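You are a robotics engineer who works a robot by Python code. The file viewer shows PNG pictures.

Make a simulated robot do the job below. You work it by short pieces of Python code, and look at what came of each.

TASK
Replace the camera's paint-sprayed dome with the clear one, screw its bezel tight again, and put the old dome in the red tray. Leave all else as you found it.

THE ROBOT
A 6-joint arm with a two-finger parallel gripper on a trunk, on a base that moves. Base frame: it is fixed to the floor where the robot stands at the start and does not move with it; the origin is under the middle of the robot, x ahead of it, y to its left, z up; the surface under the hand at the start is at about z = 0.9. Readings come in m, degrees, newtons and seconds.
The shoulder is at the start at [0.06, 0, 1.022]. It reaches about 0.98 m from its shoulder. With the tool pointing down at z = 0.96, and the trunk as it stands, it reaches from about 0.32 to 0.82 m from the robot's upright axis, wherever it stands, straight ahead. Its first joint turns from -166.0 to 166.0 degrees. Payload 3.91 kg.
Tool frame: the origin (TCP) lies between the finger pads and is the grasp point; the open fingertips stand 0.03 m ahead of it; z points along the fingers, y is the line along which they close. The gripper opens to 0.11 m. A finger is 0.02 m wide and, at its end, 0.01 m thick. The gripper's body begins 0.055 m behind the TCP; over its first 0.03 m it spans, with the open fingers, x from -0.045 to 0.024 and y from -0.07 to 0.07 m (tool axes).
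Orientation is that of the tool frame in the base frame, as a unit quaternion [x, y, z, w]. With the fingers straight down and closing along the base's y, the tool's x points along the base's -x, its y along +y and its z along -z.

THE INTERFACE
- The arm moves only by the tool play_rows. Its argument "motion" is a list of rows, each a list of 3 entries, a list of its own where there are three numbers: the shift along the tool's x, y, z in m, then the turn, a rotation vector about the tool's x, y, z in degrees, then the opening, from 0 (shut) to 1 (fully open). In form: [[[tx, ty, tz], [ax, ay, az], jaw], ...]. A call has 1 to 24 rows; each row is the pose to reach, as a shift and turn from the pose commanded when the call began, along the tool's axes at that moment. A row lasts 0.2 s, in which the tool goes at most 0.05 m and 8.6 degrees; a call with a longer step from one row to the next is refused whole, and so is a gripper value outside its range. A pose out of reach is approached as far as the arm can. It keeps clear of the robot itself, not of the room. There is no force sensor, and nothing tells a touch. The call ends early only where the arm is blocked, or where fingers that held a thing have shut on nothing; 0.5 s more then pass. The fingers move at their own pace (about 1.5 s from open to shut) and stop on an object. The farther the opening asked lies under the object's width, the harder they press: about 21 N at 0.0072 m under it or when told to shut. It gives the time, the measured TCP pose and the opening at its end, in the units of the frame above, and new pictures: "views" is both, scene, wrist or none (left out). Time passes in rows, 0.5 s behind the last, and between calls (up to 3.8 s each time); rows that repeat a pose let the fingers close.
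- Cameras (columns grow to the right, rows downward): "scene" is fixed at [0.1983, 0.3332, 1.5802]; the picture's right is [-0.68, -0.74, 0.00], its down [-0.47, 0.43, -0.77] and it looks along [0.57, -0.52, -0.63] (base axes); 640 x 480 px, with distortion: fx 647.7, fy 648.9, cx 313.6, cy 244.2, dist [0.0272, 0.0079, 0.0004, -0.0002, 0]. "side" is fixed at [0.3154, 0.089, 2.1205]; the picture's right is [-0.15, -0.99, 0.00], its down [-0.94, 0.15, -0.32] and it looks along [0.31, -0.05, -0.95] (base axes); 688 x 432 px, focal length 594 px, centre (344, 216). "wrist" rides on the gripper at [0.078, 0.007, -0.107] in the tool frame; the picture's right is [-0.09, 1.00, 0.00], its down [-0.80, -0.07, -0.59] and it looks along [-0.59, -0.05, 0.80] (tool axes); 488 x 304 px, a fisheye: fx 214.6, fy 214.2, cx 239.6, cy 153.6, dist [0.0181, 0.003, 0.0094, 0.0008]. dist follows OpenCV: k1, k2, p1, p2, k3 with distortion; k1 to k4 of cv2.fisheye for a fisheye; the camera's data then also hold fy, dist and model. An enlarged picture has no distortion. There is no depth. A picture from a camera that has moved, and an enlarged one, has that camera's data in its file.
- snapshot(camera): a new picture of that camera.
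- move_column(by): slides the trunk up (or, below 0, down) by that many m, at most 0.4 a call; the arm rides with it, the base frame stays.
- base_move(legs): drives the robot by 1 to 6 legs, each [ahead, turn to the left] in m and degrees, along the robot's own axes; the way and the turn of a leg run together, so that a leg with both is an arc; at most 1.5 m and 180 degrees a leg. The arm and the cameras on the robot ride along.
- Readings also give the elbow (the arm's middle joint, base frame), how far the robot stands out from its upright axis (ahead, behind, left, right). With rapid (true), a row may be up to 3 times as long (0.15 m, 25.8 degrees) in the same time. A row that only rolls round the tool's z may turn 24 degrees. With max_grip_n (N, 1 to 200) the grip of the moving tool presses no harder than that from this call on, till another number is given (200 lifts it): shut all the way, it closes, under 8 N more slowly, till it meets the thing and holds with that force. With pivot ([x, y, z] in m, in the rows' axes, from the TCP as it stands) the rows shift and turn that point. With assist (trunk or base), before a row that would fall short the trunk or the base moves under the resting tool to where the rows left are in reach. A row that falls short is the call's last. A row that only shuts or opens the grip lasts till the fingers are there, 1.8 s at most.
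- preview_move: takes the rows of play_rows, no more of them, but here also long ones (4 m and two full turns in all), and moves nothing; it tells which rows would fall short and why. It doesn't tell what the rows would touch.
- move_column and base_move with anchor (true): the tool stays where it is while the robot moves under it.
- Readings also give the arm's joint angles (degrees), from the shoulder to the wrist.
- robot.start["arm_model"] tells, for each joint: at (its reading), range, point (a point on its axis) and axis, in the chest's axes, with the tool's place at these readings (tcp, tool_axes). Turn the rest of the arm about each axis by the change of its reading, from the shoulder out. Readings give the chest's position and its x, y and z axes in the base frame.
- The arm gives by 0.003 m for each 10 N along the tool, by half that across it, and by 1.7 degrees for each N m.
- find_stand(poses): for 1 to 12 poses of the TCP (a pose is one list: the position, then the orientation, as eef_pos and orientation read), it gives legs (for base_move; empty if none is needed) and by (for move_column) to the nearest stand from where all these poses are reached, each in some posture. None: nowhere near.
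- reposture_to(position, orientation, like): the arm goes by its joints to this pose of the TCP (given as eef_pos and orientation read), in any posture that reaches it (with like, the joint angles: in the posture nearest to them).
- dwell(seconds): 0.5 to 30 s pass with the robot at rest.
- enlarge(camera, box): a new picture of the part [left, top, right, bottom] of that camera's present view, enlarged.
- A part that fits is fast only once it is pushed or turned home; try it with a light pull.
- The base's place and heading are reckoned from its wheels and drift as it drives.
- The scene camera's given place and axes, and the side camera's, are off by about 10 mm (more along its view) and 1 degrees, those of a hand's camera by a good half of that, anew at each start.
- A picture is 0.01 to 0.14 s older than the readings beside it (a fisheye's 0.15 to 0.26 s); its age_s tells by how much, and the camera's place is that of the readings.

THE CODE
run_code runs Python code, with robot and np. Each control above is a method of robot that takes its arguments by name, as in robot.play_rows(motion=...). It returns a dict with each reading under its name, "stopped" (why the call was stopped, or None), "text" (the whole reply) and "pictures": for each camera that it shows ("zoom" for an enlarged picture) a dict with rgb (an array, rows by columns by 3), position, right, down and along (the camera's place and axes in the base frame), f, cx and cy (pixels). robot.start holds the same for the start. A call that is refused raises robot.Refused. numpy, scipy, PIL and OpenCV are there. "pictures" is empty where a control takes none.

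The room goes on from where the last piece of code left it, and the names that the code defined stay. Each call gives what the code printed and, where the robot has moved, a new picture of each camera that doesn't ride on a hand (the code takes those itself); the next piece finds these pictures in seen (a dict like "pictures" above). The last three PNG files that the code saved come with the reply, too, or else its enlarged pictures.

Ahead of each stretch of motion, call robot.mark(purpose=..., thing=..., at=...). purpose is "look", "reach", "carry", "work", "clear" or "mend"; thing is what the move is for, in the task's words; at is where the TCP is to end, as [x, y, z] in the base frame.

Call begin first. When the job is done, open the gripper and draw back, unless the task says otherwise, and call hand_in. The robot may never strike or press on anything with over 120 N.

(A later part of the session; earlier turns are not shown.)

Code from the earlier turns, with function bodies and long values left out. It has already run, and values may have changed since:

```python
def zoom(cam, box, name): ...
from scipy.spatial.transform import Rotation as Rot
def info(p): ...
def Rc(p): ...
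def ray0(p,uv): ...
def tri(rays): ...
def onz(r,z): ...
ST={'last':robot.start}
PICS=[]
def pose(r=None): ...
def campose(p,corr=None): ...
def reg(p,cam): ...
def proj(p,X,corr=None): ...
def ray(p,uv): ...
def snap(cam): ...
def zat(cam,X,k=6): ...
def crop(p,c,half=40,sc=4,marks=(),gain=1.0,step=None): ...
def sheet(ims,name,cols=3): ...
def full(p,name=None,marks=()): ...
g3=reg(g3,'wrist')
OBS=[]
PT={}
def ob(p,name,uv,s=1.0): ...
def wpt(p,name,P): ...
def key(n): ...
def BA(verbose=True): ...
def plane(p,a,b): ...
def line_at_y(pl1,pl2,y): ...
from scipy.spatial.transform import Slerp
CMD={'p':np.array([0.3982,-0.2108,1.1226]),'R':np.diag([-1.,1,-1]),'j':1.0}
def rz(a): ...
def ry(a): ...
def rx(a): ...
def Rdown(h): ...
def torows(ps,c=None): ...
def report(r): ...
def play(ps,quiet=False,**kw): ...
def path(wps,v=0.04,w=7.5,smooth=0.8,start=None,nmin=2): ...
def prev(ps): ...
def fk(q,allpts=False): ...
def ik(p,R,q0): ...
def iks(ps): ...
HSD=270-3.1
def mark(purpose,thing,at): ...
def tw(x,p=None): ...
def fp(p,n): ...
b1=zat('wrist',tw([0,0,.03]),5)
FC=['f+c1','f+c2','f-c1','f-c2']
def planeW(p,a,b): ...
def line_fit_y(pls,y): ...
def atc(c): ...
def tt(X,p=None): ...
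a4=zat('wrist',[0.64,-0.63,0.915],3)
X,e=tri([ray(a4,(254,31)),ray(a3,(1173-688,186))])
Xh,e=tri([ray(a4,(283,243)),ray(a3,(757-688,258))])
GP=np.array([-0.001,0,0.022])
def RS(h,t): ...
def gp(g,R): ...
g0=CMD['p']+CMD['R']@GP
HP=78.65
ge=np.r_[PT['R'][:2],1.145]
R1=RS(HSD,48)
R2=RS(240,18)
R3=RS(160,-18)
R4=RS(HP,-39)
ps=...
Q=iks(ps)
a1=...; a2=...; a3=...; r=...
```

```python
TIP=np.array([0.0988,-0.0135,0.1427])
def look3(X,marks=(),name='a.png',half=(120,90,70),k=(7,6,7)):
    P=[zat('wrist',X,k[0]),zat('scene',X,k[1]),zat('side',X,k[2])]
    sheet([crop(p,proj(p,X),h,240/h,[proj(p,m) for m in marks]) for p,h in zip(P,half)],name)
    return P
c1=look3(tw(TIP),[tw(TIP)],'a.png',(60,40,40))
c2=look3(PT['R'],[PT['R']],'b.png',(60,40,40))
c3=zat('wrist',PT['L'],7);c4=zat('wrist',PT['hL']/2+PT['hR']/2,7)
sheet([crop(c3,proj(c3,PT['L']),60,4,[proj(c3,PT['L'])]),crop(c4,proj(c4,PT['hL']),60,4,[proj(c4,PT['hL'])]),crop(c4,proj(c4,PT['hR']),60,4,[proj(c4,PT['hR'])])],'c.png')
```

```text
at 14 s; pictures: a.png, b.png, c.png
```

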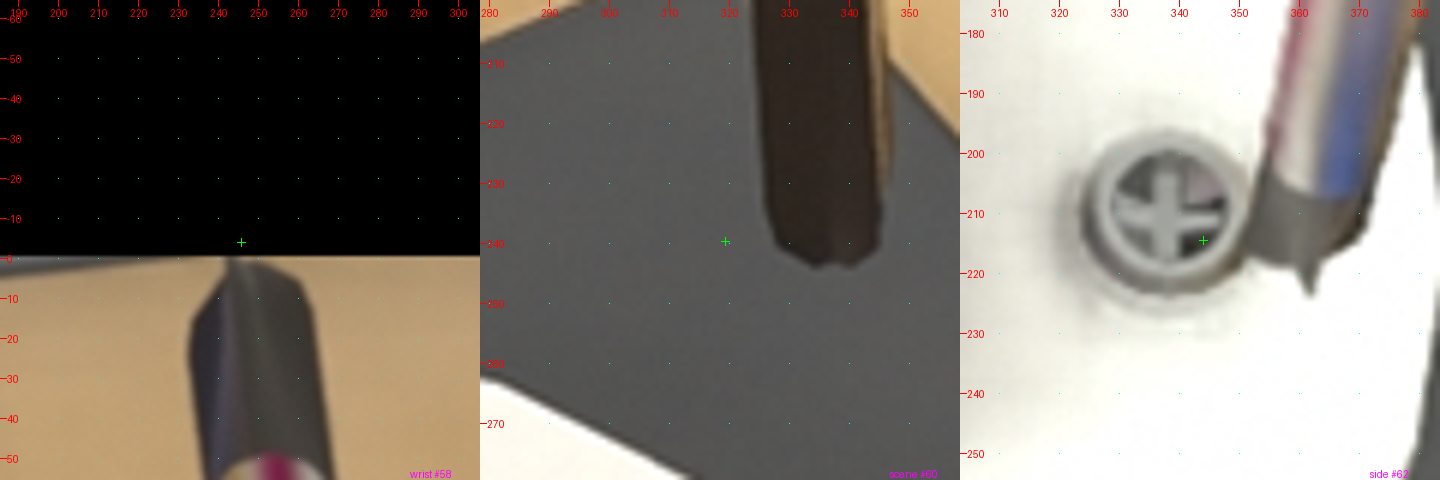

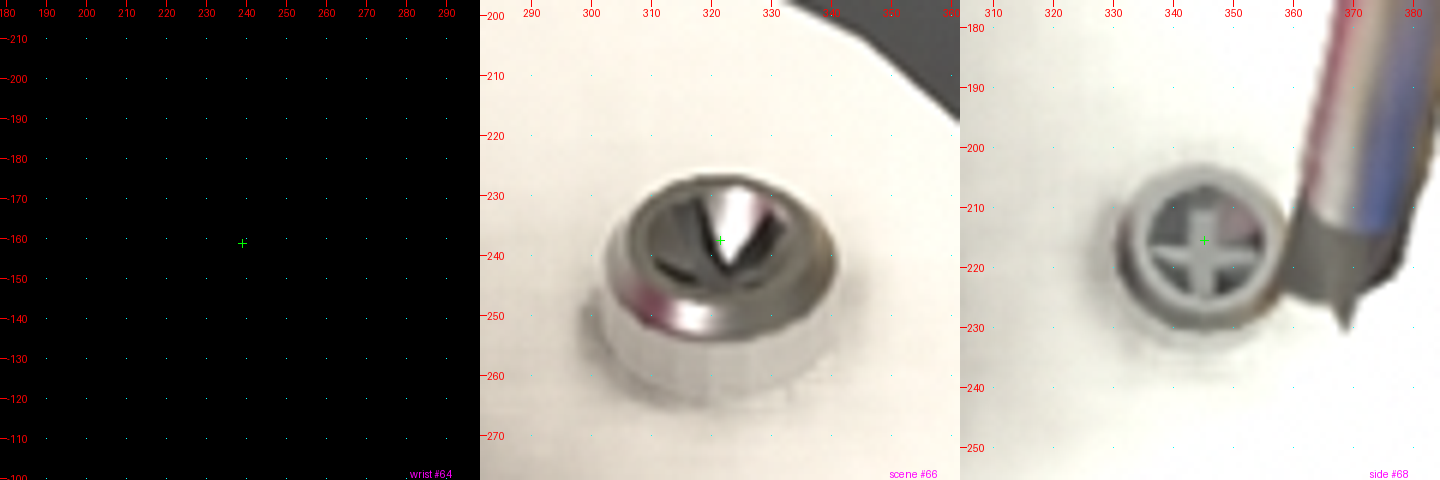

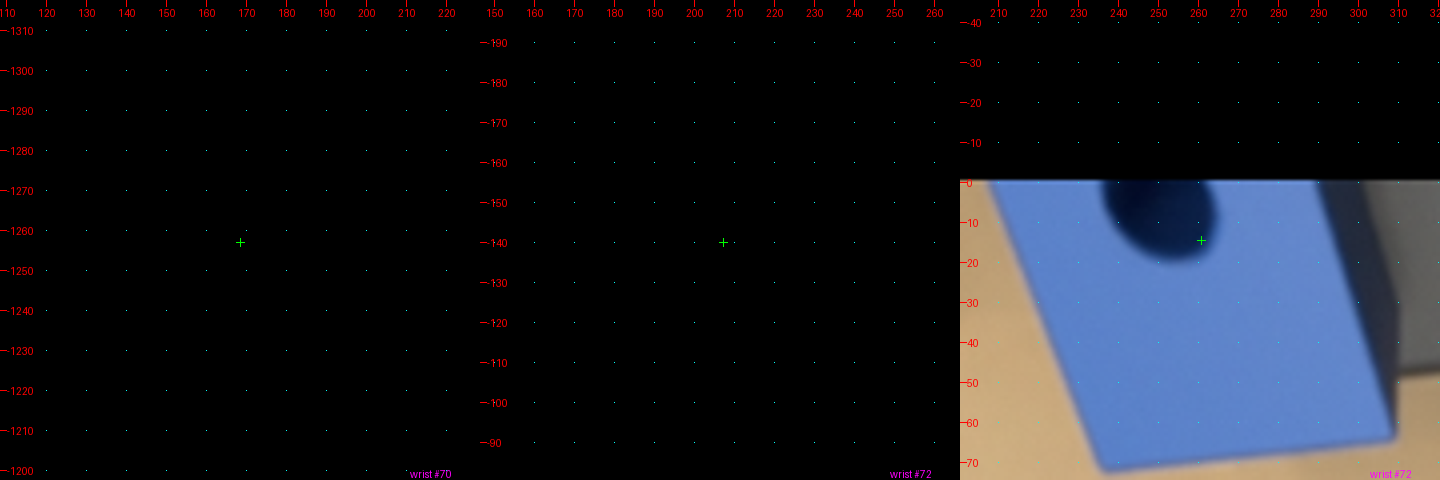

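```python
ob(a1,'hR',(151.5,9.5),1.5);ob(a1,'t_tip0',(240,30),1.5);ob(c1[1],'t_tip0',(336,241.5),1.5);ob(c1[2],'t_tip0',(360.3,218),2)
d1=zat('scene',tw([0,0,.01]),6);d2=zat('side',tw([0,0,.01]),8)
BA()
sheet([crop(d1,(320,240),200,1.6,[fp(d1,n) for n in FC],1.5,20),crop(d2,(344,216),200,1.6,[fp(d2,n) for n in FC],1.5,20)],'a.png')
print(tw(PT['t_tip0']),tri([ray(c1[1],(336,241.5)),ray(c1[2],(360.3,218))]))
n1=plane(a2,(1012-688,216),(1022-688,365))[0];n2=plane(a3,(359,686-488),(346,745-488))[0];n3=plane(a1,(240,30),(268.5,241))[0]
ax=np.linalg.svd(np.array([n1,n2,n3]))[2][-1];ax*=-np.sign(ax[2]);print(ax,pose()[1].T@ax,np.array([n1,n2,n3])@ax)
```

```text
scene [-7.3875  4.6758 -2.9456] [ 0.661  -0.0339  0.3418]
side [-2.5653  1.8578  2.9269] [0.288  0.264  0.2288]
wrist [ 7.0306 -0.9763  5.7091] [-0.2046  0.3907  0.2363]
L [0.6928 0.0065 0.9543] [1.1 1.  1.5]
R [ 0.6746 -0.0833  0.9543] [0.9 0.9 1.5]
fb1 [-0.0055  0.0167 -0.0484] [0.2 1.5 1.5]
fb2 [ 0.0055  0.0167 -0.0484] [0.2 1.5 1.5]
fc1 [-0.0096  0.001   0.03  ] [0.1 0.2 0.3]
fc2 [0.0096 0.001  0.03  ] [0.1 0.2 0.3]
hL [ 0.6133 -0.0749  0.9225] [0.8 0.9 1.4]
hR [ 0.6072 -0.1043  0.9225] [0.7 0.8 1.4]
p1 [0.7756 0.0443 0.9112] [1.7 1.4 1.8]
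p2 [ 0.736  -0.1504  0.9111] [1.4 1.3 1.8]
p3 [0.6301 0.0742 0.9112] [1.5 1.4 1.8]
p4 [ 0.591  -0.1206  0.9112] [1.1 1.3 1.8]
s1 [ 0.9838 -0.1881  1.1643] [3.  1.9 3.2]
s2 [0.803  0.2169 0.906 ] [2.9 1.8 3.7]
s3 [ 0.8329 -0.1978  0.9059] [2.4 1.9 3.7]
s4 [ 0.8912 -0.0532  1.0256] [2.9 1.7 3.7]
s5 [0.8795 0.0806 1.0294] [3.  1.6 3.7]
sdhole [ 0.6478 -0.4551  0.9349] [0.6 0.9 1.8]
sdtip [ 0.6336 -0.643   0.912 ] [0.8 1.7 1.9]
t_tip0 [ 0.0976 -0.0139  0.1456] [0.8 0.6 1.5]
y1 [0.6496 0.0552 0.9112] [1.2 1.2 1.7]
y2 [ 0.6316 -0.0332  0.9112] [1.  1.1 1.7]
y3 [ 0.6164 -0.0301  0.9112] [1.  1.1 1.7]
y4 [0.6343 0.0582 0.9112] [1.2 1.2 1.7]
cost 15.089548786868933
[ 0.6604 -0.0834  0.9868] (array([ 0.6611, -0.0841,  0.9862]), [0.21, 0.21])
[-0.0865  0.0106 -0.9962] [ 0.6248 -0.0829  0.7764] [-0.0019  0.0017 -0.0006]
at 14 s; pictures: a.png
```

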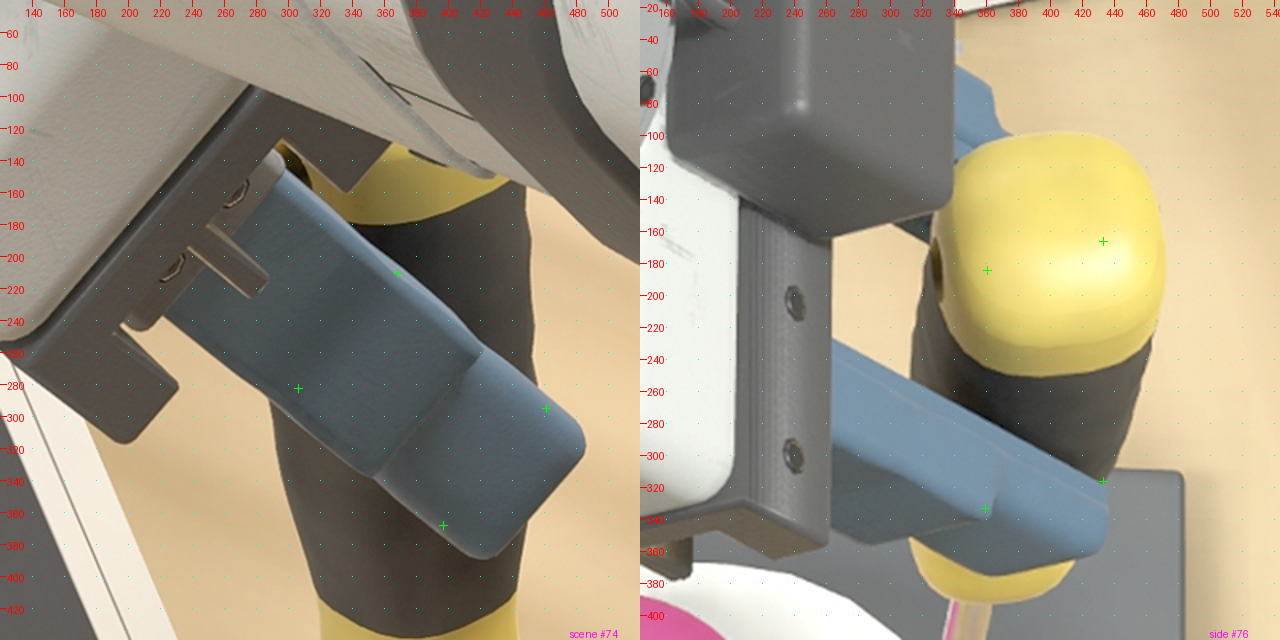

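```python
Xt=tri([ray(c1[1],(336,241.5)),ray(c1[2],(360.3,218))])[0]
def tc(X): return CMD['R'].T@(np.array(X)-CMD['p'])   # in commanded tool frame
TIP=tc(Xt)
Ra=Rot.align_vectors([[0,0,-1]],[ax])[0].as_matrix()
R5=rz(-8)@Ra@CMD['R']
SR=PT['R'].copy();SL=PT['L'].copy()
def at(X,R,T=None): return np.array(X,float)-R@(TIP if T is None else T)
ps=path([(at(SR+[0,0,.015],R5),R5,0,0.015),(at(SR+[0,0,.004],R5),R5,0,0.008)],w=5,smooth=0.6)
mark('reach','right bezel screw',at(SR-[0,0,.003],R5))
r=play(ps)
def look2(X,marks=(),name='a.png',half=(45,40),k=(6,7)):
    P=[zat('scene',X,k[0]),zat('side',X,k[1])]
    sheet([crop(p,proj(p,X),h,300/h,[proj(p,m) for m in marks]) for p,h in zip(P,half)],name)
    return P
c1=look2(SR,[SR,SR+[0,0,.004]])
```

```text
t 15.7 pos [ 0.6781 -0.0676  1.1344] err mm [0.4 0.5 0.2] rot [ 0.16 -0.28  0.13] w 0.0336 J [-5.1, 38.2, 0.0, 60.4, -36.6, 94.2, 117.7] stopped None
at 16 s; pictures: scene, side, a.png
```

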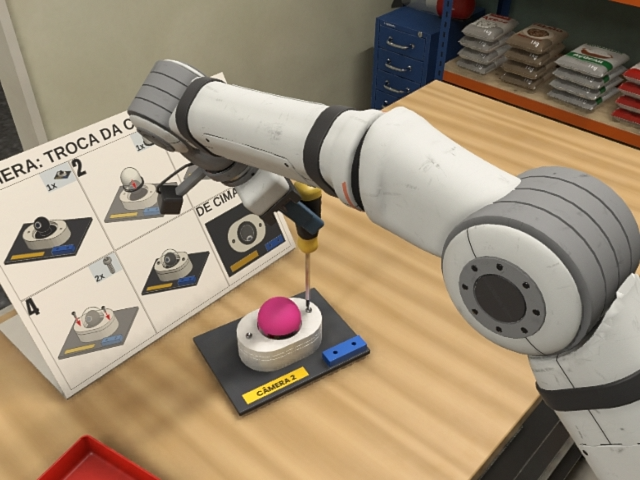

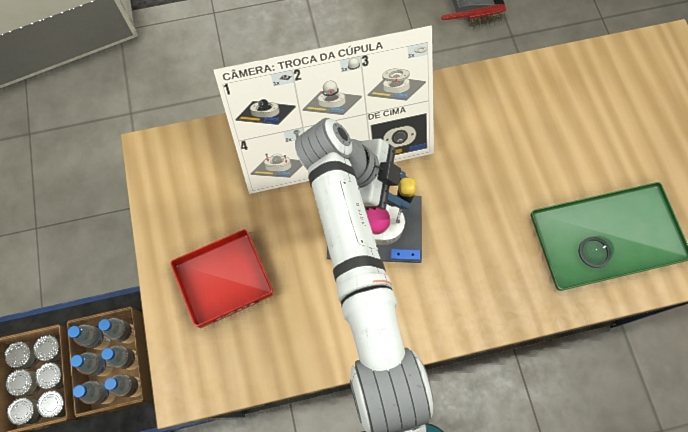

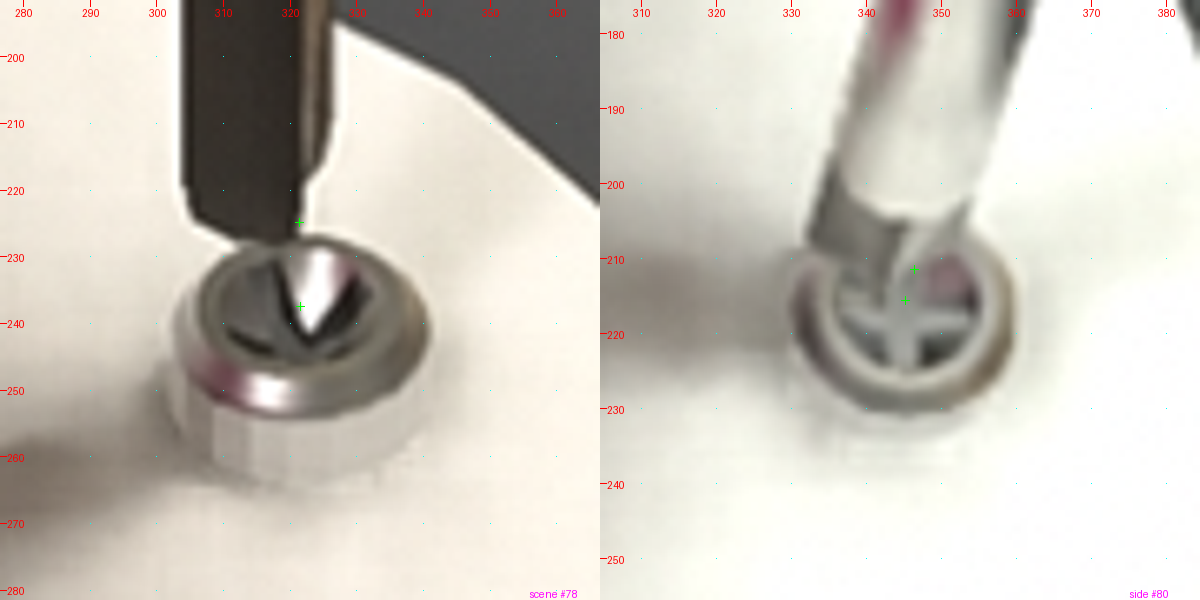

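```python
Xt,e=tri([ray(c1[0],(315,226.5)),ray(c1[1],(342,211.5))]);print((Xt-SR)*1000,e)
TIP=tc(Xt)
ps=[(at(SR+[0,0,z],R5),R5,0) for z in(.002,-.001,-.003)]
r=play(ps)
c1=look2(SR,[SR])
```

```text
[0.2761 1.4549 4.1904] [0.21, 0.21]
t 16.7 pos [ 0.6776 -0.0686  1.1268] err mm [ 0.2  0.9 -0.2] rot [ 0.12 -0.04  0.05] w 0.0336 J [-5.0, 38.4, 0.0, 61.3, -36.6, 93.4, 118.2] stopped None
at 17 s; pictures: scene, side, a.png
```

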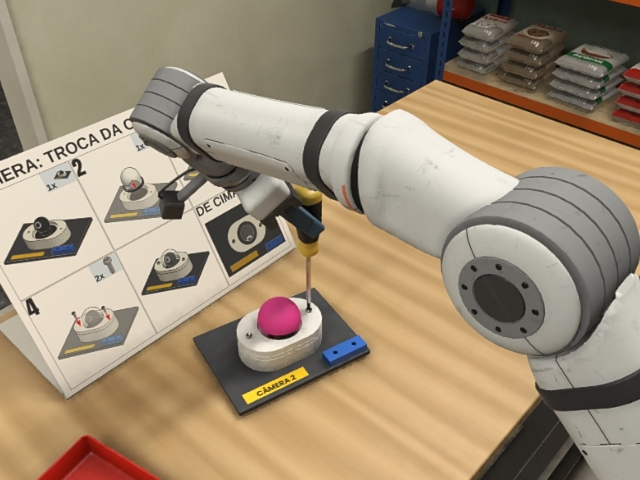

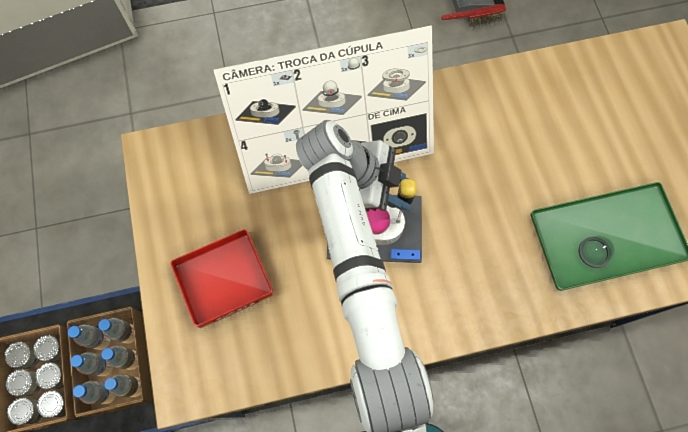

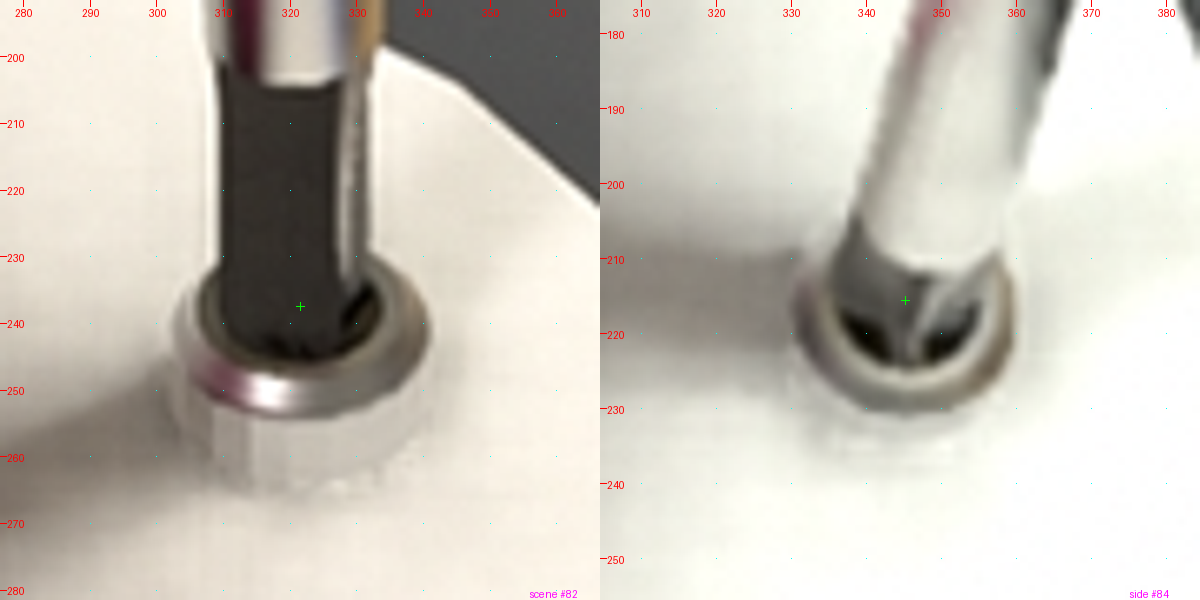

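```python
GP=np.array([0,0,0.023])
g0=CMD['p']+CMD['R']@GP;print(g0,g0-SR)
R6=Rdown(73)
g1_=np.r_[SR[:2],g0[2]-0.008]
sl=Slerp([0,1],Rot.from_matrix([CMD['R'],R6]))
S=[.03,.1,.2,.31,.42,.53,.64,.75,.85,.94,1]
sw=[(gp(g0+(g1_-g0)*s,sl(s).as_matrix()),sl(s).as_matrix(),0) for s in S]
mark('work','screwdriver',sw[-1][0])
r=play([(CMD['p']-[0,0,.0003],CMD['R'],0)]+sw[:4],max_grip_n=3)
c1=look2(SR,[SR])
d1=zat('scene',tw([0,0,.02]),4);d2=zat('side',tw([0,0,.02]),6);d3=zat('wrist',tw([0.02,0,.06]),2.5)
sheet([full(d1),full(d2),full(d3)],'b.png',2)
```

```text
[ 0.6741 -0.0836  1.1091] [-0.0005 -0.0003  0.1548]
t 18.1 pos [ 0.6767 -0.0744  1.1282] err mm [ 0.2 -1.   1. ] rot [ 0.09  0.14 -0.1 ] w 0.0331 J [-1.5, 36.1, 0.0, 61.7, -25.9, 89.5, 113.3] stopped None
at 18 s; pictures: scene, side, a.png, b.png
```

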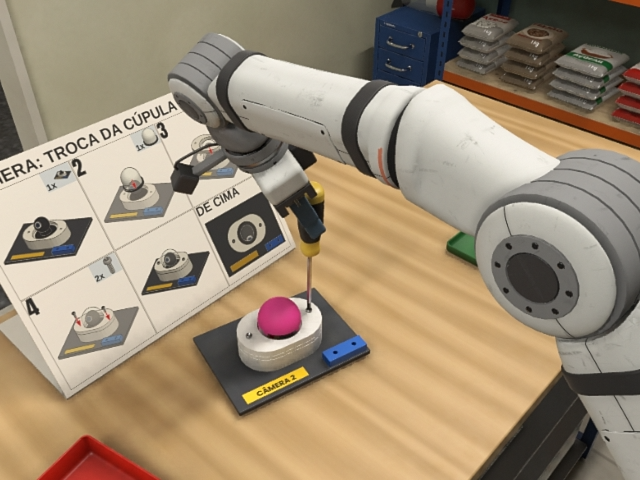

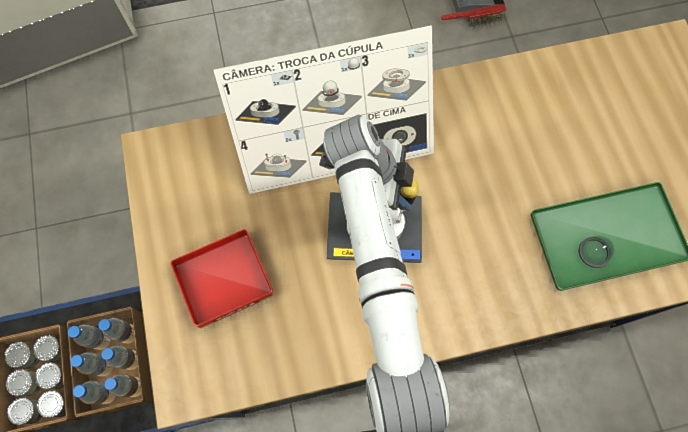

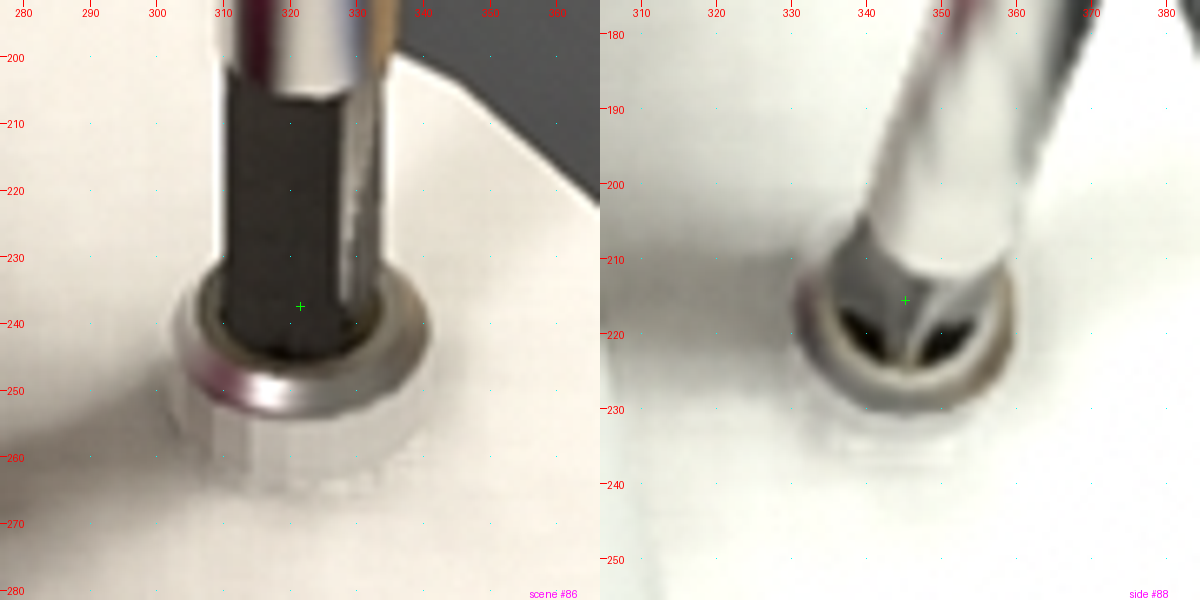

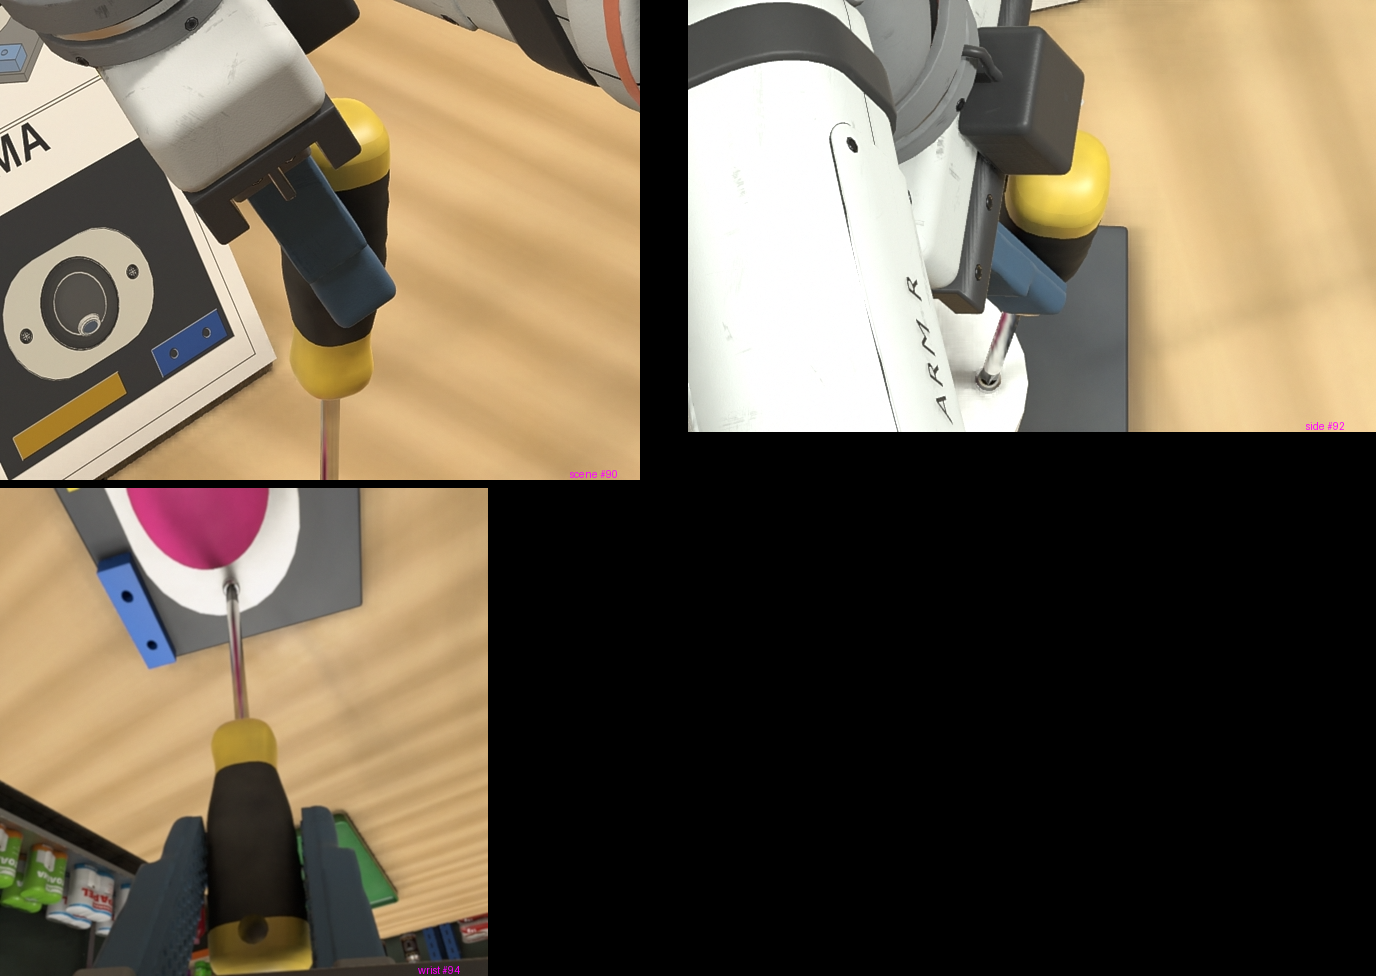

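```python
ob(d3,'hL',(127,596.5-488),1);ob(d3,'hR',(152,644.5-488),1)
r=play(sw[4:])
c1=look3(SR,[SR],half=(60,45,40))
d1=zat('scene',tw([0,0,.02]),4);d2=zat('wrist',SR+[-.02,.03,0],2.5);d3=zat('wrist',tw([0.0,0,.03]),3)
sheet([full(d1,marks=[proj(d1,tw([0,0,z])) for z in(-.03,0,.03,.06,.09)]),full(d2),full(d3,marks=[proj(d3,tw([0,0,z])) for z in(-.03,0,.03,.06,.09,.17)])],'b.png',3)
```

```text
t 19.8 pos [ 0.6756 -0.0837  1.1265] err mm [ 1.  -0.4  2.4] rot [-0.    0.    0.17] w 0.0321 J [7.7, 32.9, 0.0, 64.0, -0.1, 83.1, 99.2] stopped None
at 20 s; pictures: scene, side, a.png, b.png
```

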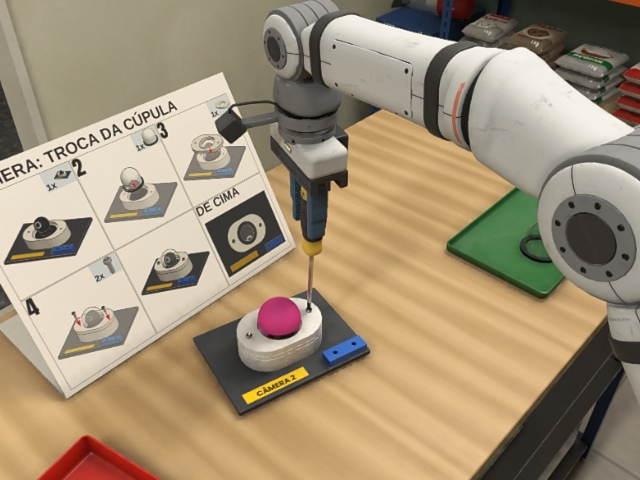

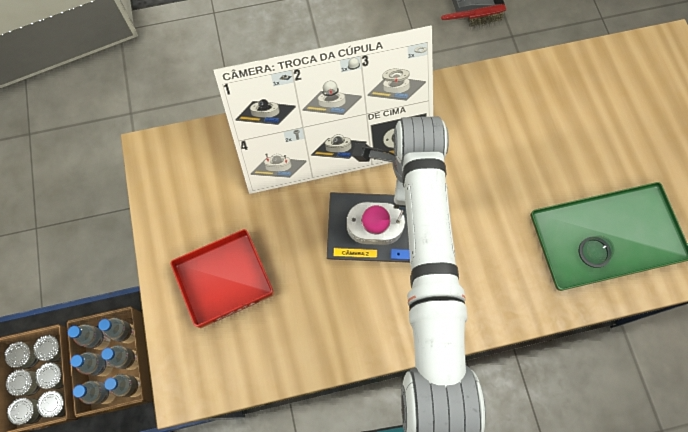

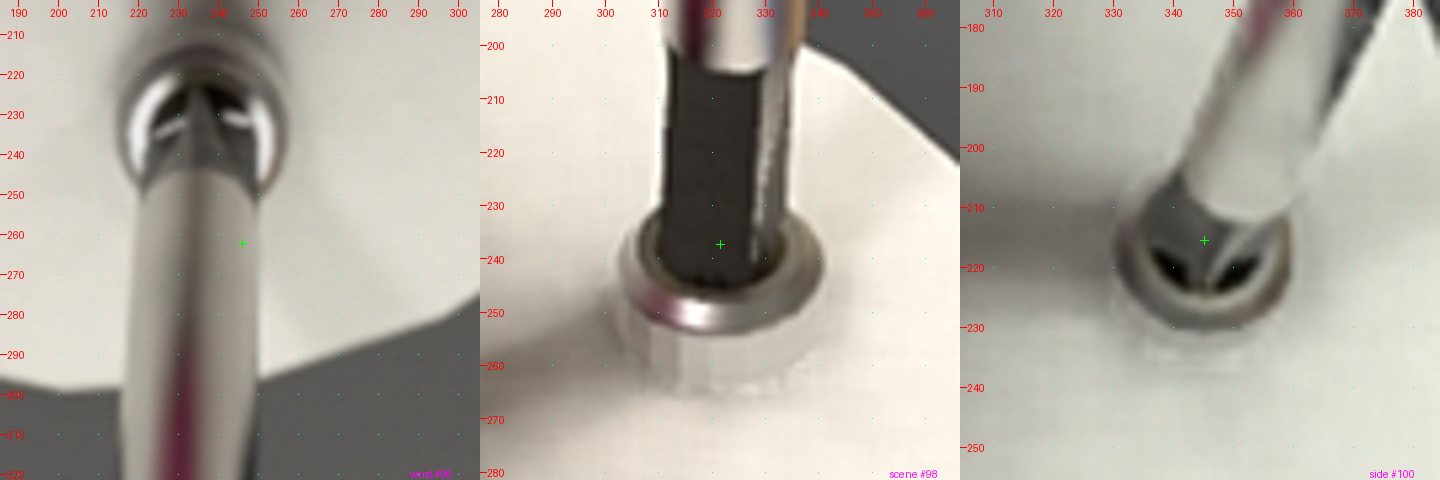

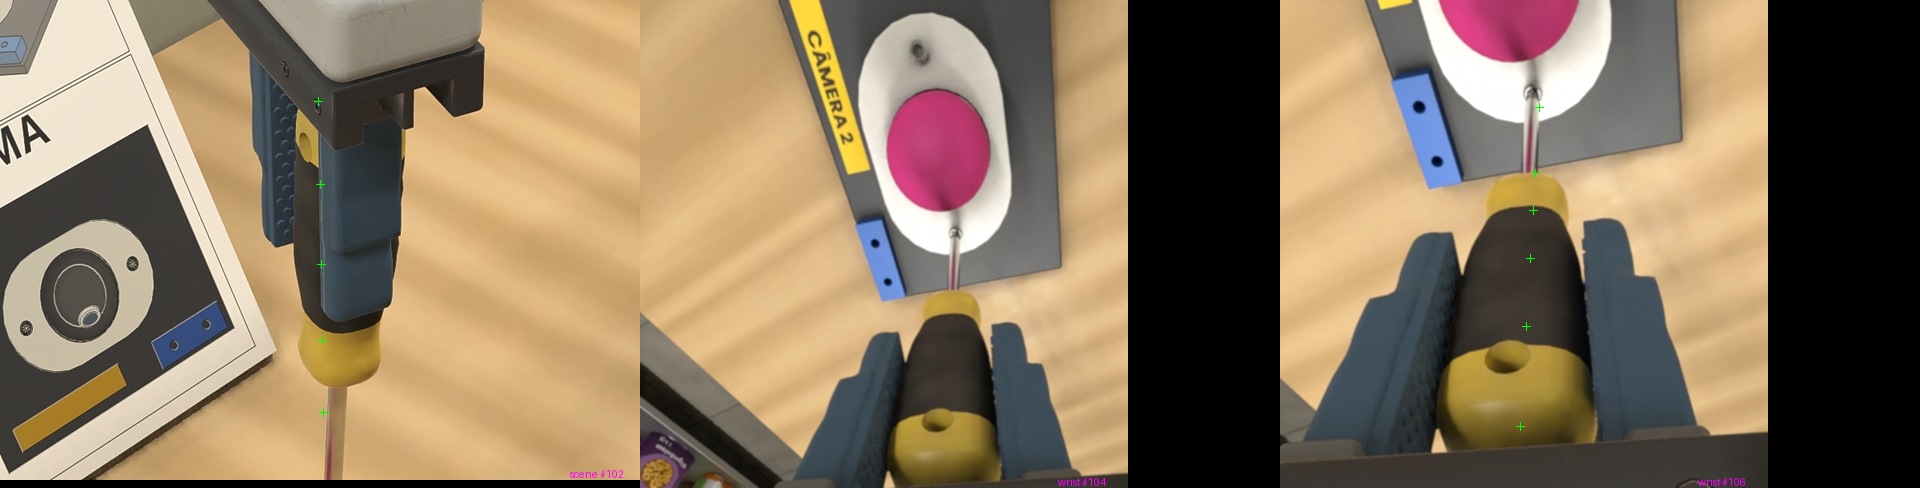

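```python
c1=look3(SR,[SR],half=(60,45,40))
print(info(c1[0]), tt(c1[0]['position']), pose()[1].T@c1[0]['R0'])
print(tt(b1['position'],b1), b1['tR'].T@b1['R0'])
c3=zat('wrist',PT['L'],7);c4=zat('wrist',PT['hL']/2+PT['hR']/2,7);d1=zat('scene',tw([0,0,.02]),6)
sheet([crop(c3,proj(c3,PT['L']),60,4,[proj(c3,PT['L'])]),crop(c4,proj(c4,PT['hL']),60,4,[proj(c4,PT['hL'])]),crop(c4,proj(c4,PT['hR']),60,4,[proj(c4,PT['hR'])]),crop(d1,(300,280),120,2,[fp(d1,n) for n in FC],1.5)],'c.png',4)
```

```text
{'position': [0.7037, -0.0108, 1.2326], 'right': [0.9274, -0.374, -0.0014], 'down': [-0.2998, -0.7457, 0.595], 'along': [-0.2236, -0.5515, -0.8036], 'f': 1265.0, 'cx': 288.1, 'cy': 754.7, 'age_s': 0.253, 'cam': 'wrist', 'R0': [[0.9274, -0.2998, -0.2236], [-0.374, -0.7457, -0.5515], [-0.0014, 0.5951, -0.8037]], 'o0': [0.7037, -0.0108, 1.2326], 'tp': [0.6756, -0.0837, 1.1265], 'tR': [[0.2896, 0.9572, 0.0], [0.9572, -0.2896, 0.0], [0.0, 0.0, -1.0]], 'w': 0.0321, 'id': 108} [ 0.0779  0.0058 -0.1061] [[-0.0894 -0.8005 -0.5926]
 [ 0.996  -0.071  -0.0543]
 [ 0.0014 -0.5951  0.8037]]
[ 0.0778  0.0076 -0.1068] [[-0.0883 -0.8017 -0.5911]
 [ 0.9961 -0.0712 -0.0523]
 [-0.0001 -0.5934  0.8049]]
at 20 s; pictures: a.png, c.png
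```

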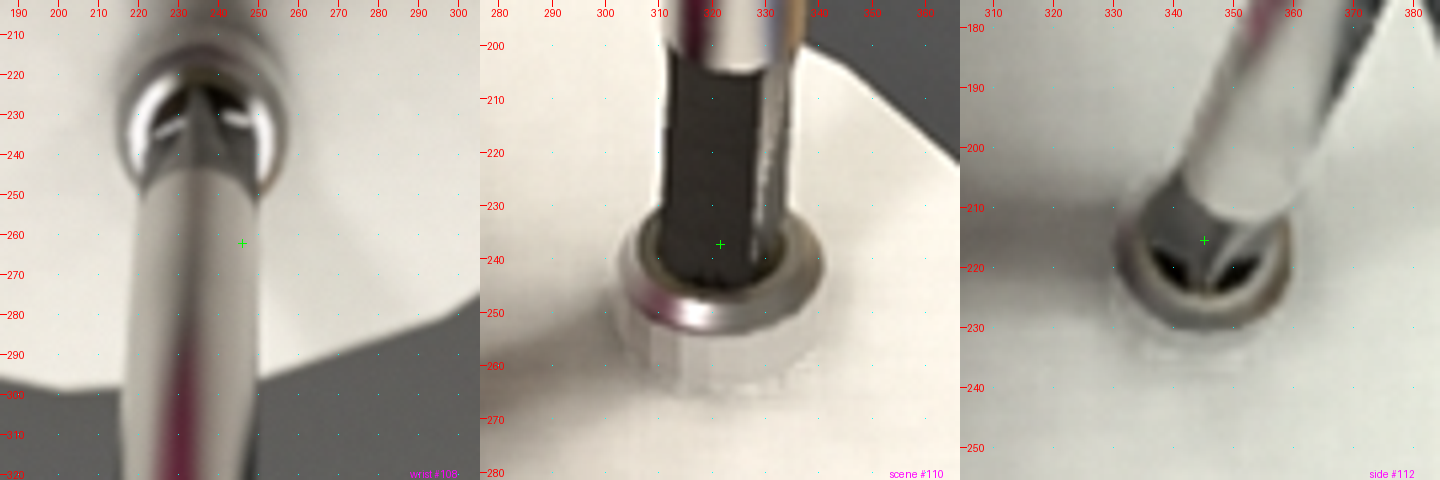

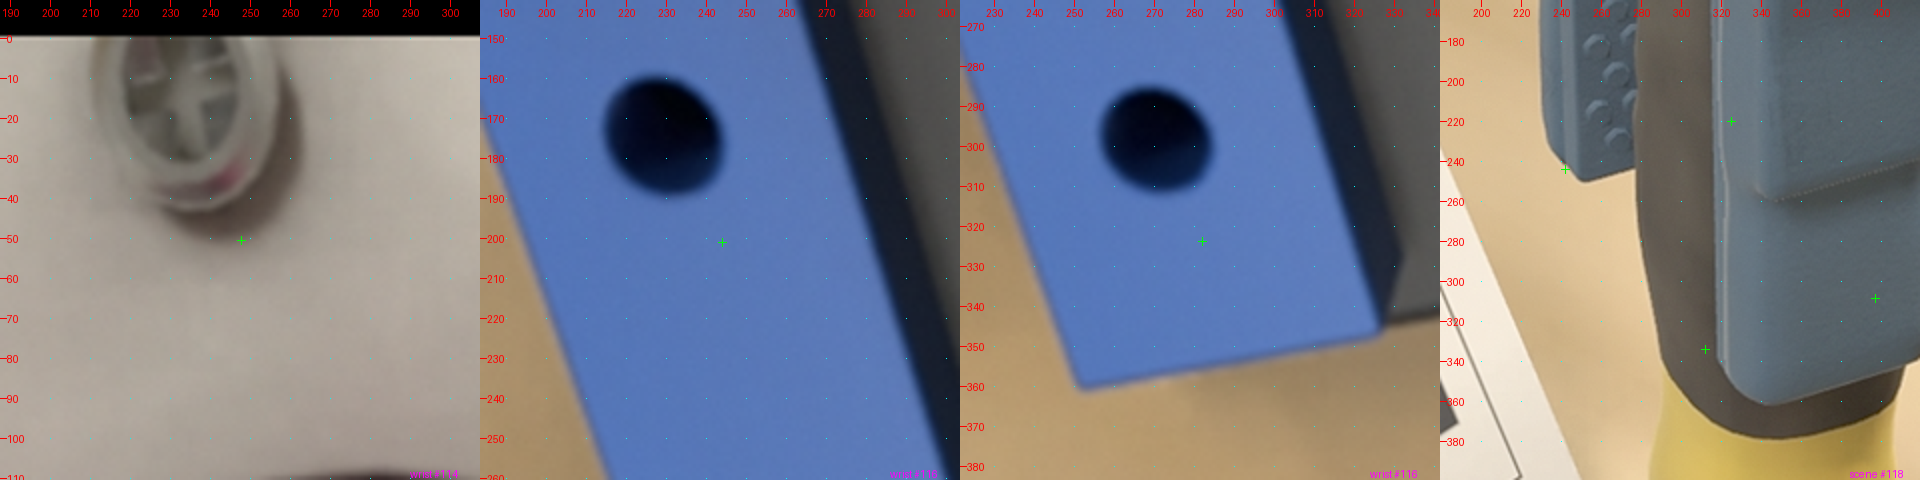

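```python
Mo=tt(g3['position'],g3);MR=g3['tR'].T@g3['R0'];print(Mo,MR)
def tool_from(p): R=p['R0']@MR.T; return p['o0']-R@Mo,R
for p in PICS:
    if p['cam']=='wrist' and p.get('model')is None:
        a,B=tool_from(p);print(p['id'],np.round((a-p['tp'])*1000,1),np.round(Rot.from_matrix(B@p['tR'].T).as_rotvec(degrees=True),2))
```

```text
[ 0.0772  0.0085 -0.106 ] [[-0.0886 -0.8016 -0.5913]
 [ 0.9961 -0.069  -0.0557]
 [ 0.0039 -0.5939  0.8045]]
9 [0. 0. 0.] [ 0. -0. -0.]
11 [0. 0. 0.] [ 0. -0. -0.]
13 [0. 0. 0.] [ 0. -0. -0.]
15 [0. 0. 0.] [ 0. -0. -0.]
28 [0.4 0.1 0.9] [-0.    0.17 -0.16]
34 [0.4 0.1 0.9] [-0.    0.17 -0.16]
36 [0.4 0.1 0.9] [-0.    0.17 -0.16]
38 [0.4 0.1 0.9] [-0.    0.17 -0.16]
42 [ 0.4 -0.5 -0.1] [ 0.04  0.26 -0.24]
48 [ 0.4 -0.5 -0.1] [ 0.04  0.26 -0.24]
52 [-0.8  0.5  0.3] [ 0.   -0.07  0.27]
58 [-0.8  0.5  0.3] [ 0.   -0.07  0.27]
64 [-0.8  0.5  0.3] [ 0.   -0.07  0.27]
70 [-0.8  0.5  0.3] [ 0.   -0.07  0.27]
72 [-0.8  0.5  0.3] [ 0.   -0.07  0.27]
94 [-1.2  1.2 -0.3] [-0.1  -0.17  0.04]
96 [-2.3  1.3  0.2] [-0.13 -0.1  -0.05]
104 [-2.3  1.3  0.2] [-0.13 -0.1  -0.05]
106 [-2.3  1.3  0.2] [-0.13 -0.1  -0.05]
108 [-2.3  1.3  0.2] [-0.13 -0.1  -0.05]
114 [-2.3  1.3  0.2] [-0.13 -0.1  -0.05]
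116 [-2.3  1.3  0.2] [-0.13 -0.1  -0.05]
at 20 s; pictures: none, as the robot has not moved
```

```python
WP=[PICS[i] for i in(9,28,42,52,94,96)]
Mo=np.mean([tt(p['o0'],p) for p in WP],0);MR=Rot.from_matrix([p['tR'].T@p['R0'] for p in WP]).mean().as_matrix();print(Mo,MR)
mp={tuple(p['tp']):tool_from(p) for p in WP}
for p in PICS:
    k=tuple(p['tp'])
    if k in mp: p['tp'],p['tR']=mp[k]
def pose(r=None):
    if r is not None: return np.array(r['eef_pos'],float), Rot.from_quat(r['orientation']).as_matrix()
    if ST.get('for') is not ST['last']:
        p=robot.snapshot(camera='wrist')['pictures']['wrist'];ST['pose']=tool_from({'R0':Rc(p),'o0':np.array(p['position'])});ST['for']=ST['last']
    return ST['pose']
print(pose()[0]-CMD['p'],Rot.from_matrix(pose()[1]@CMD['R'].T).as_rotvec(degrees=True))
ob(c1[0],'R',(236,235),1);ob(c3,'L',(233,11),2);ob(c4,'hL',(229.5,174.3),1);ob(c4,'hR',(270.6,298.5),1)
ob(d1,'f+c2',(251,250.5),1.5);ob(d2,'y2',(870-640,170),1);ob(d2,'y3',(848-640,174.5),1)
ob(d3,'f+c2',(1584-1280,221),1);ob(d3,'f-c2',(1452-1280,232),1)
BA()
```

```text
[ 0.0776  0.0072 -0.1062] [[-0.0882 -0.8014 -0.5916]
 [ 0.9961 -0.0707 -0.0528]
 [ 0.0006 -0.594   0.8045]]
[-0.0004  0.0002  0.0024] [-0.0527  0.0737  0.0995]
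scene [-7.7607  4.5443 -3.7754] [ 0.7717 -0.0507  0.6725]
side [-0.9957  2.0698  0.3542] [0.3719 0.1377 0.4477]
wrist [ 7.3548 -2.2838  5.3978] [-0.8266  0.5276  0.1806]
L [0.6933 0.0076 0.9577] [0.6 0.7 0.9]
R [ 0.6749 -0.0819  0.9576] [0.4 0.6 0.9]
fb1 [-0.0055  0.0163 -0.0495] [0.2 1.3 1.3]
fb2 [ 0.0055  0.0163 -0.0495] [0.2 1.3 1.3]
fc1 [-0.0096  0.0009  0.0296] [0.1 0.2 0.4]
fc2 [0.0096 0.0009 0.0295] [0.1 0.1 0.4]
hL [ 0.6139 -0.0735  0.9254] [0.4 0.5 0.9]
hR [ 0.608  -0.1029  0.9254] [0.4 0.5 0.9]
p1 [0.7765 0.045  0.9148] [1.3 1.2 1.2]
p2 [ 0.736  -0.1491  0.9147] [1.2 1.1 1.2]
p3 [0.631  0.0755 0.9148] [1.1 1.1 1.2]
p4 [ 0.5912 -0.1187  0.9147] [1.  1.1 1.2]
s1 [ 0.9829 -0.1885  1.1679] [2.8 1.8 3. ]
s2 [0.8042 0.2174 0.9105] [2.4 1.5 3.4]
s3 [ 0.8323 -0.1965  0.9104] [2.2 1.8 3.4]
s4 [ 0.8911 -0.053   1.0296] [2.7 1.6 3.5]
s5 [0.8799 0.0807 1.0336] [2.7 1.4 3.3]
sdhole [ 0.6473 -0.4536  0.9367] [0.5 0.9 1.7]
sdtip [ 0.6337 -0.6445  0.908 ] [0.8 1.8 1.9]
t_tip0 [ 0.0961 -0.0131  0.1437] [0.6 0.5 1.1]
y1 [0.6504 0.0565 0.9148] [0.7 0.8 1.1]
y2 [ 0.6321 -0.0317  0.9148] [0.6 0.7 1.1]
y3 [ 0.6169 -0.0286  0.9148] [0.6 0.7 1.1]
y4 [0.6352 0.0596 0.9148] [0.7 0.8 1.1]
cost 38.19017182503604
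at 20 s; pictures: none, as the robot has not moved
```

```python
H={'h':73.}
p0=CMD['p']+[0.0003,0.0005,-0.0012]
mark('work','right bezel screw',p0)
ps=[(CMD['p'],CMD['R'],0),(p0,Rdown(73),0)]+[(p0,Rdown(73+a),0) for a in(3,10,22,38,56,74,90)]
print(robot.preview_move(motion=torows(ps))['text'])
wA=zat('wrist',SR+[-.02,.0,0],3.5)
r=play(ps,max_grip_n=200);H['h']=163.
print(pose()[0]-CMD['p'],Rot.from_matrix(pose()[1]@CMD['R'].T).as_rotvec(degrees=True))
SR=PT['R'].copy();SL=PT['L'].copy()
c1=look3(SR,[SR],half=(60,45,40))
wB=zat('wrist',SR+[-.02,.0,0],3.5)
sheet([full(wA,marks=[proj(wA,PT[n]) for n in('hL','hR','y2','y3')]),full(wB,marks=[proj(wB,PT[n]) for n in('hL','hR','y2','y3')])],'b.png')
```

```text
every row is in reach
t 22.0 pos [ 0.6758 -0.0826  1.1258] err mm [0.9 0.2 2.9] rot [-0.05 -0.34 -0.36] w 0.0317 J [7.7, 32.7, 0.0, 64.4, 0.0, 82.7, 9.6] stopped None
[ 0.0006 -0.0006  0.0051] [ 0.0329 -0.3722 -0.1604]
at 22 s; pictures: scene, side, a.png, b.png
```

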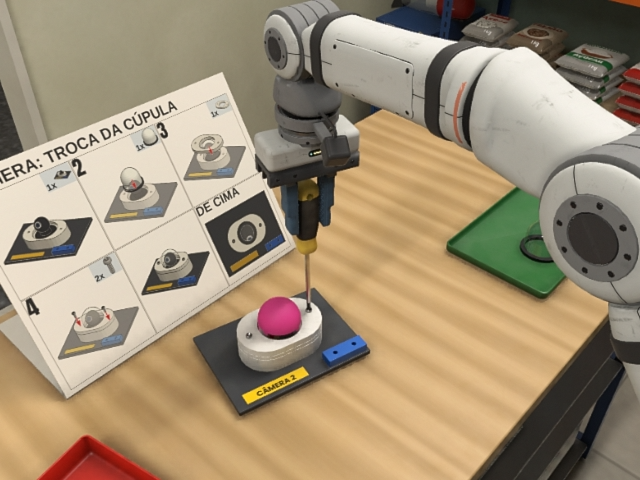

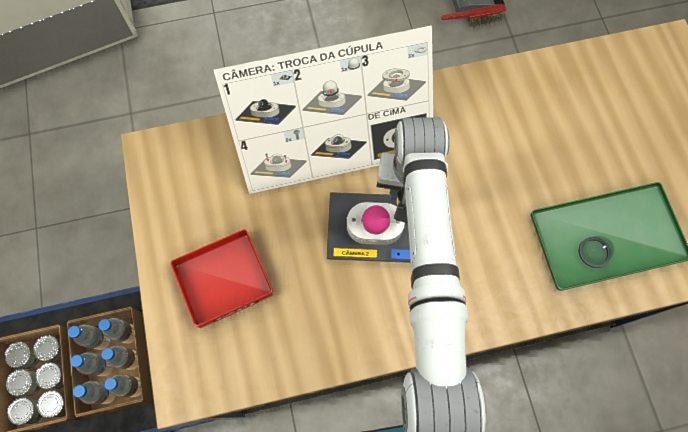

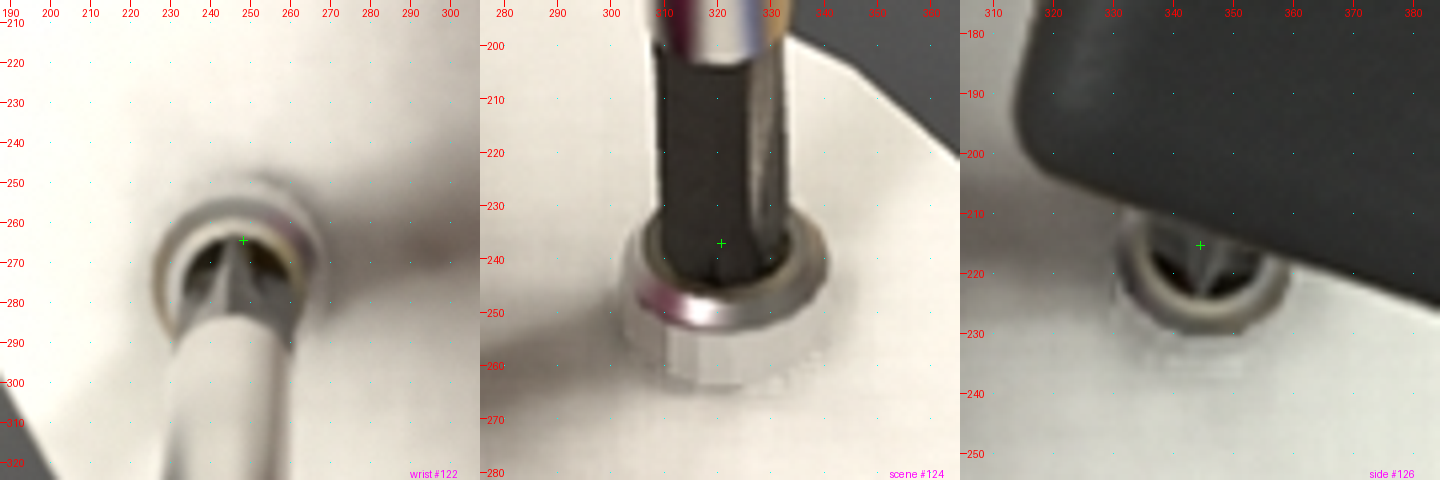

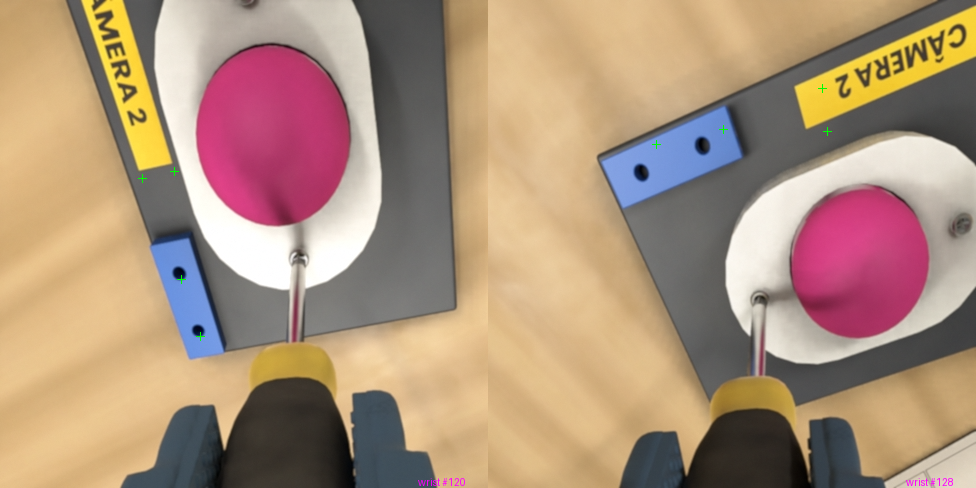

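```python
OBS[:]=[o for o in OBS if not(o[0]['cam']=='wrist' and o[0]['id']>=94 and not o[1].startswith('f'))]
BA()
wB=zat('wrist',SR+[-.02,.0,0],3.5);print(wB['age_s'])
sheet([full(wB,marks=[proj(wB,PT[n]) for n in('hL','hR','y2','y3','L','R')])],'b.png')
```

```text
scene [-10.9608   4.5913  -3.2601] [0.6889 0.1524 0.3931]
side [-5.6533  0.4684  2.9068] [0.2684 0.3843 0.3796]
wrist [ 7.5339 -0.8964  5.781 ] [-0.2305  0.4554  0.21  ]
L [0.6937 0.0069 0.9548] [0.8 0.7 1.1]
R [ 0.6752 -0.0828  0.9548] [0.7 0.6 1.1]
fb1 [-0.0055  0.0173 -0.0495] [0.2 1.3 1.3]
fb2 [ 0.0055  0.0173 -0.0495] [0.2 1.3 1.3]
fc1 [-0.0096  0.0009  0.0298] [0.1 0.2 0.3]
fc2 [0.0096 0.0009 0.0298] [0.1 0.1 0.3]
hL [ 0.6139 -0.0742  0.923 ] [0.6 0.6 1. ]
hR [ 0.6077 -0.1037  0.923 ] [0.5 0.6 1. ]
p1 [0.7765 0.0444 0.9117] [1.4 1.2 1.4]
p2 [ 0.7364 -0.1503  0.9116] [1.3 1.2 1.4]
p3 [0.6311 0.0748 0.9116] [1.2 1.1 1.4]
p4 [ 0.5915 -0.12    0.9117] [1.1 1.1 1.4]
s1 [ 0.9841 -0.1884  1.1649] [2.8 1.8 3. ]
s2 [0.8044 0.2169 0.9063] [2.5 1.4 3.4]
s3 [ 0.8332 -0.198   0.9062] [2.3 1.9 3.4]
s4 [ 0.8919 -0.0534  1.026 ] [2.7 1.6 3.5]
s5 [0.8807 0.0805 1.0296] [2.8 1.4 3.4]
sdhole [ 0.6472 -0.4544  0.9362] [0.6 0.9 1.7]
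sdtip [ 0.633  -0.6438  0.9109] [0.7 1.7 1.8]
t_tip0 [ 0.0976 -0.0132  0.1452] [0.6 0.5 1.1]
y1 [0.6505 0.0557 0.9117] [0.9 0.8 1.3]
y2 [ 0.6323 -0.0326  0.9117] [0.8 0.8 1.3]
y3 [ 0.6172 -0.0295  0.9117] [0.8 0.8 1.3]
y4 [0.6353 0.0588 0.9117] [0.9 0.8 1.3]
cost 12.150470239840587
0.234
at 22 s; pictures: b.png
```

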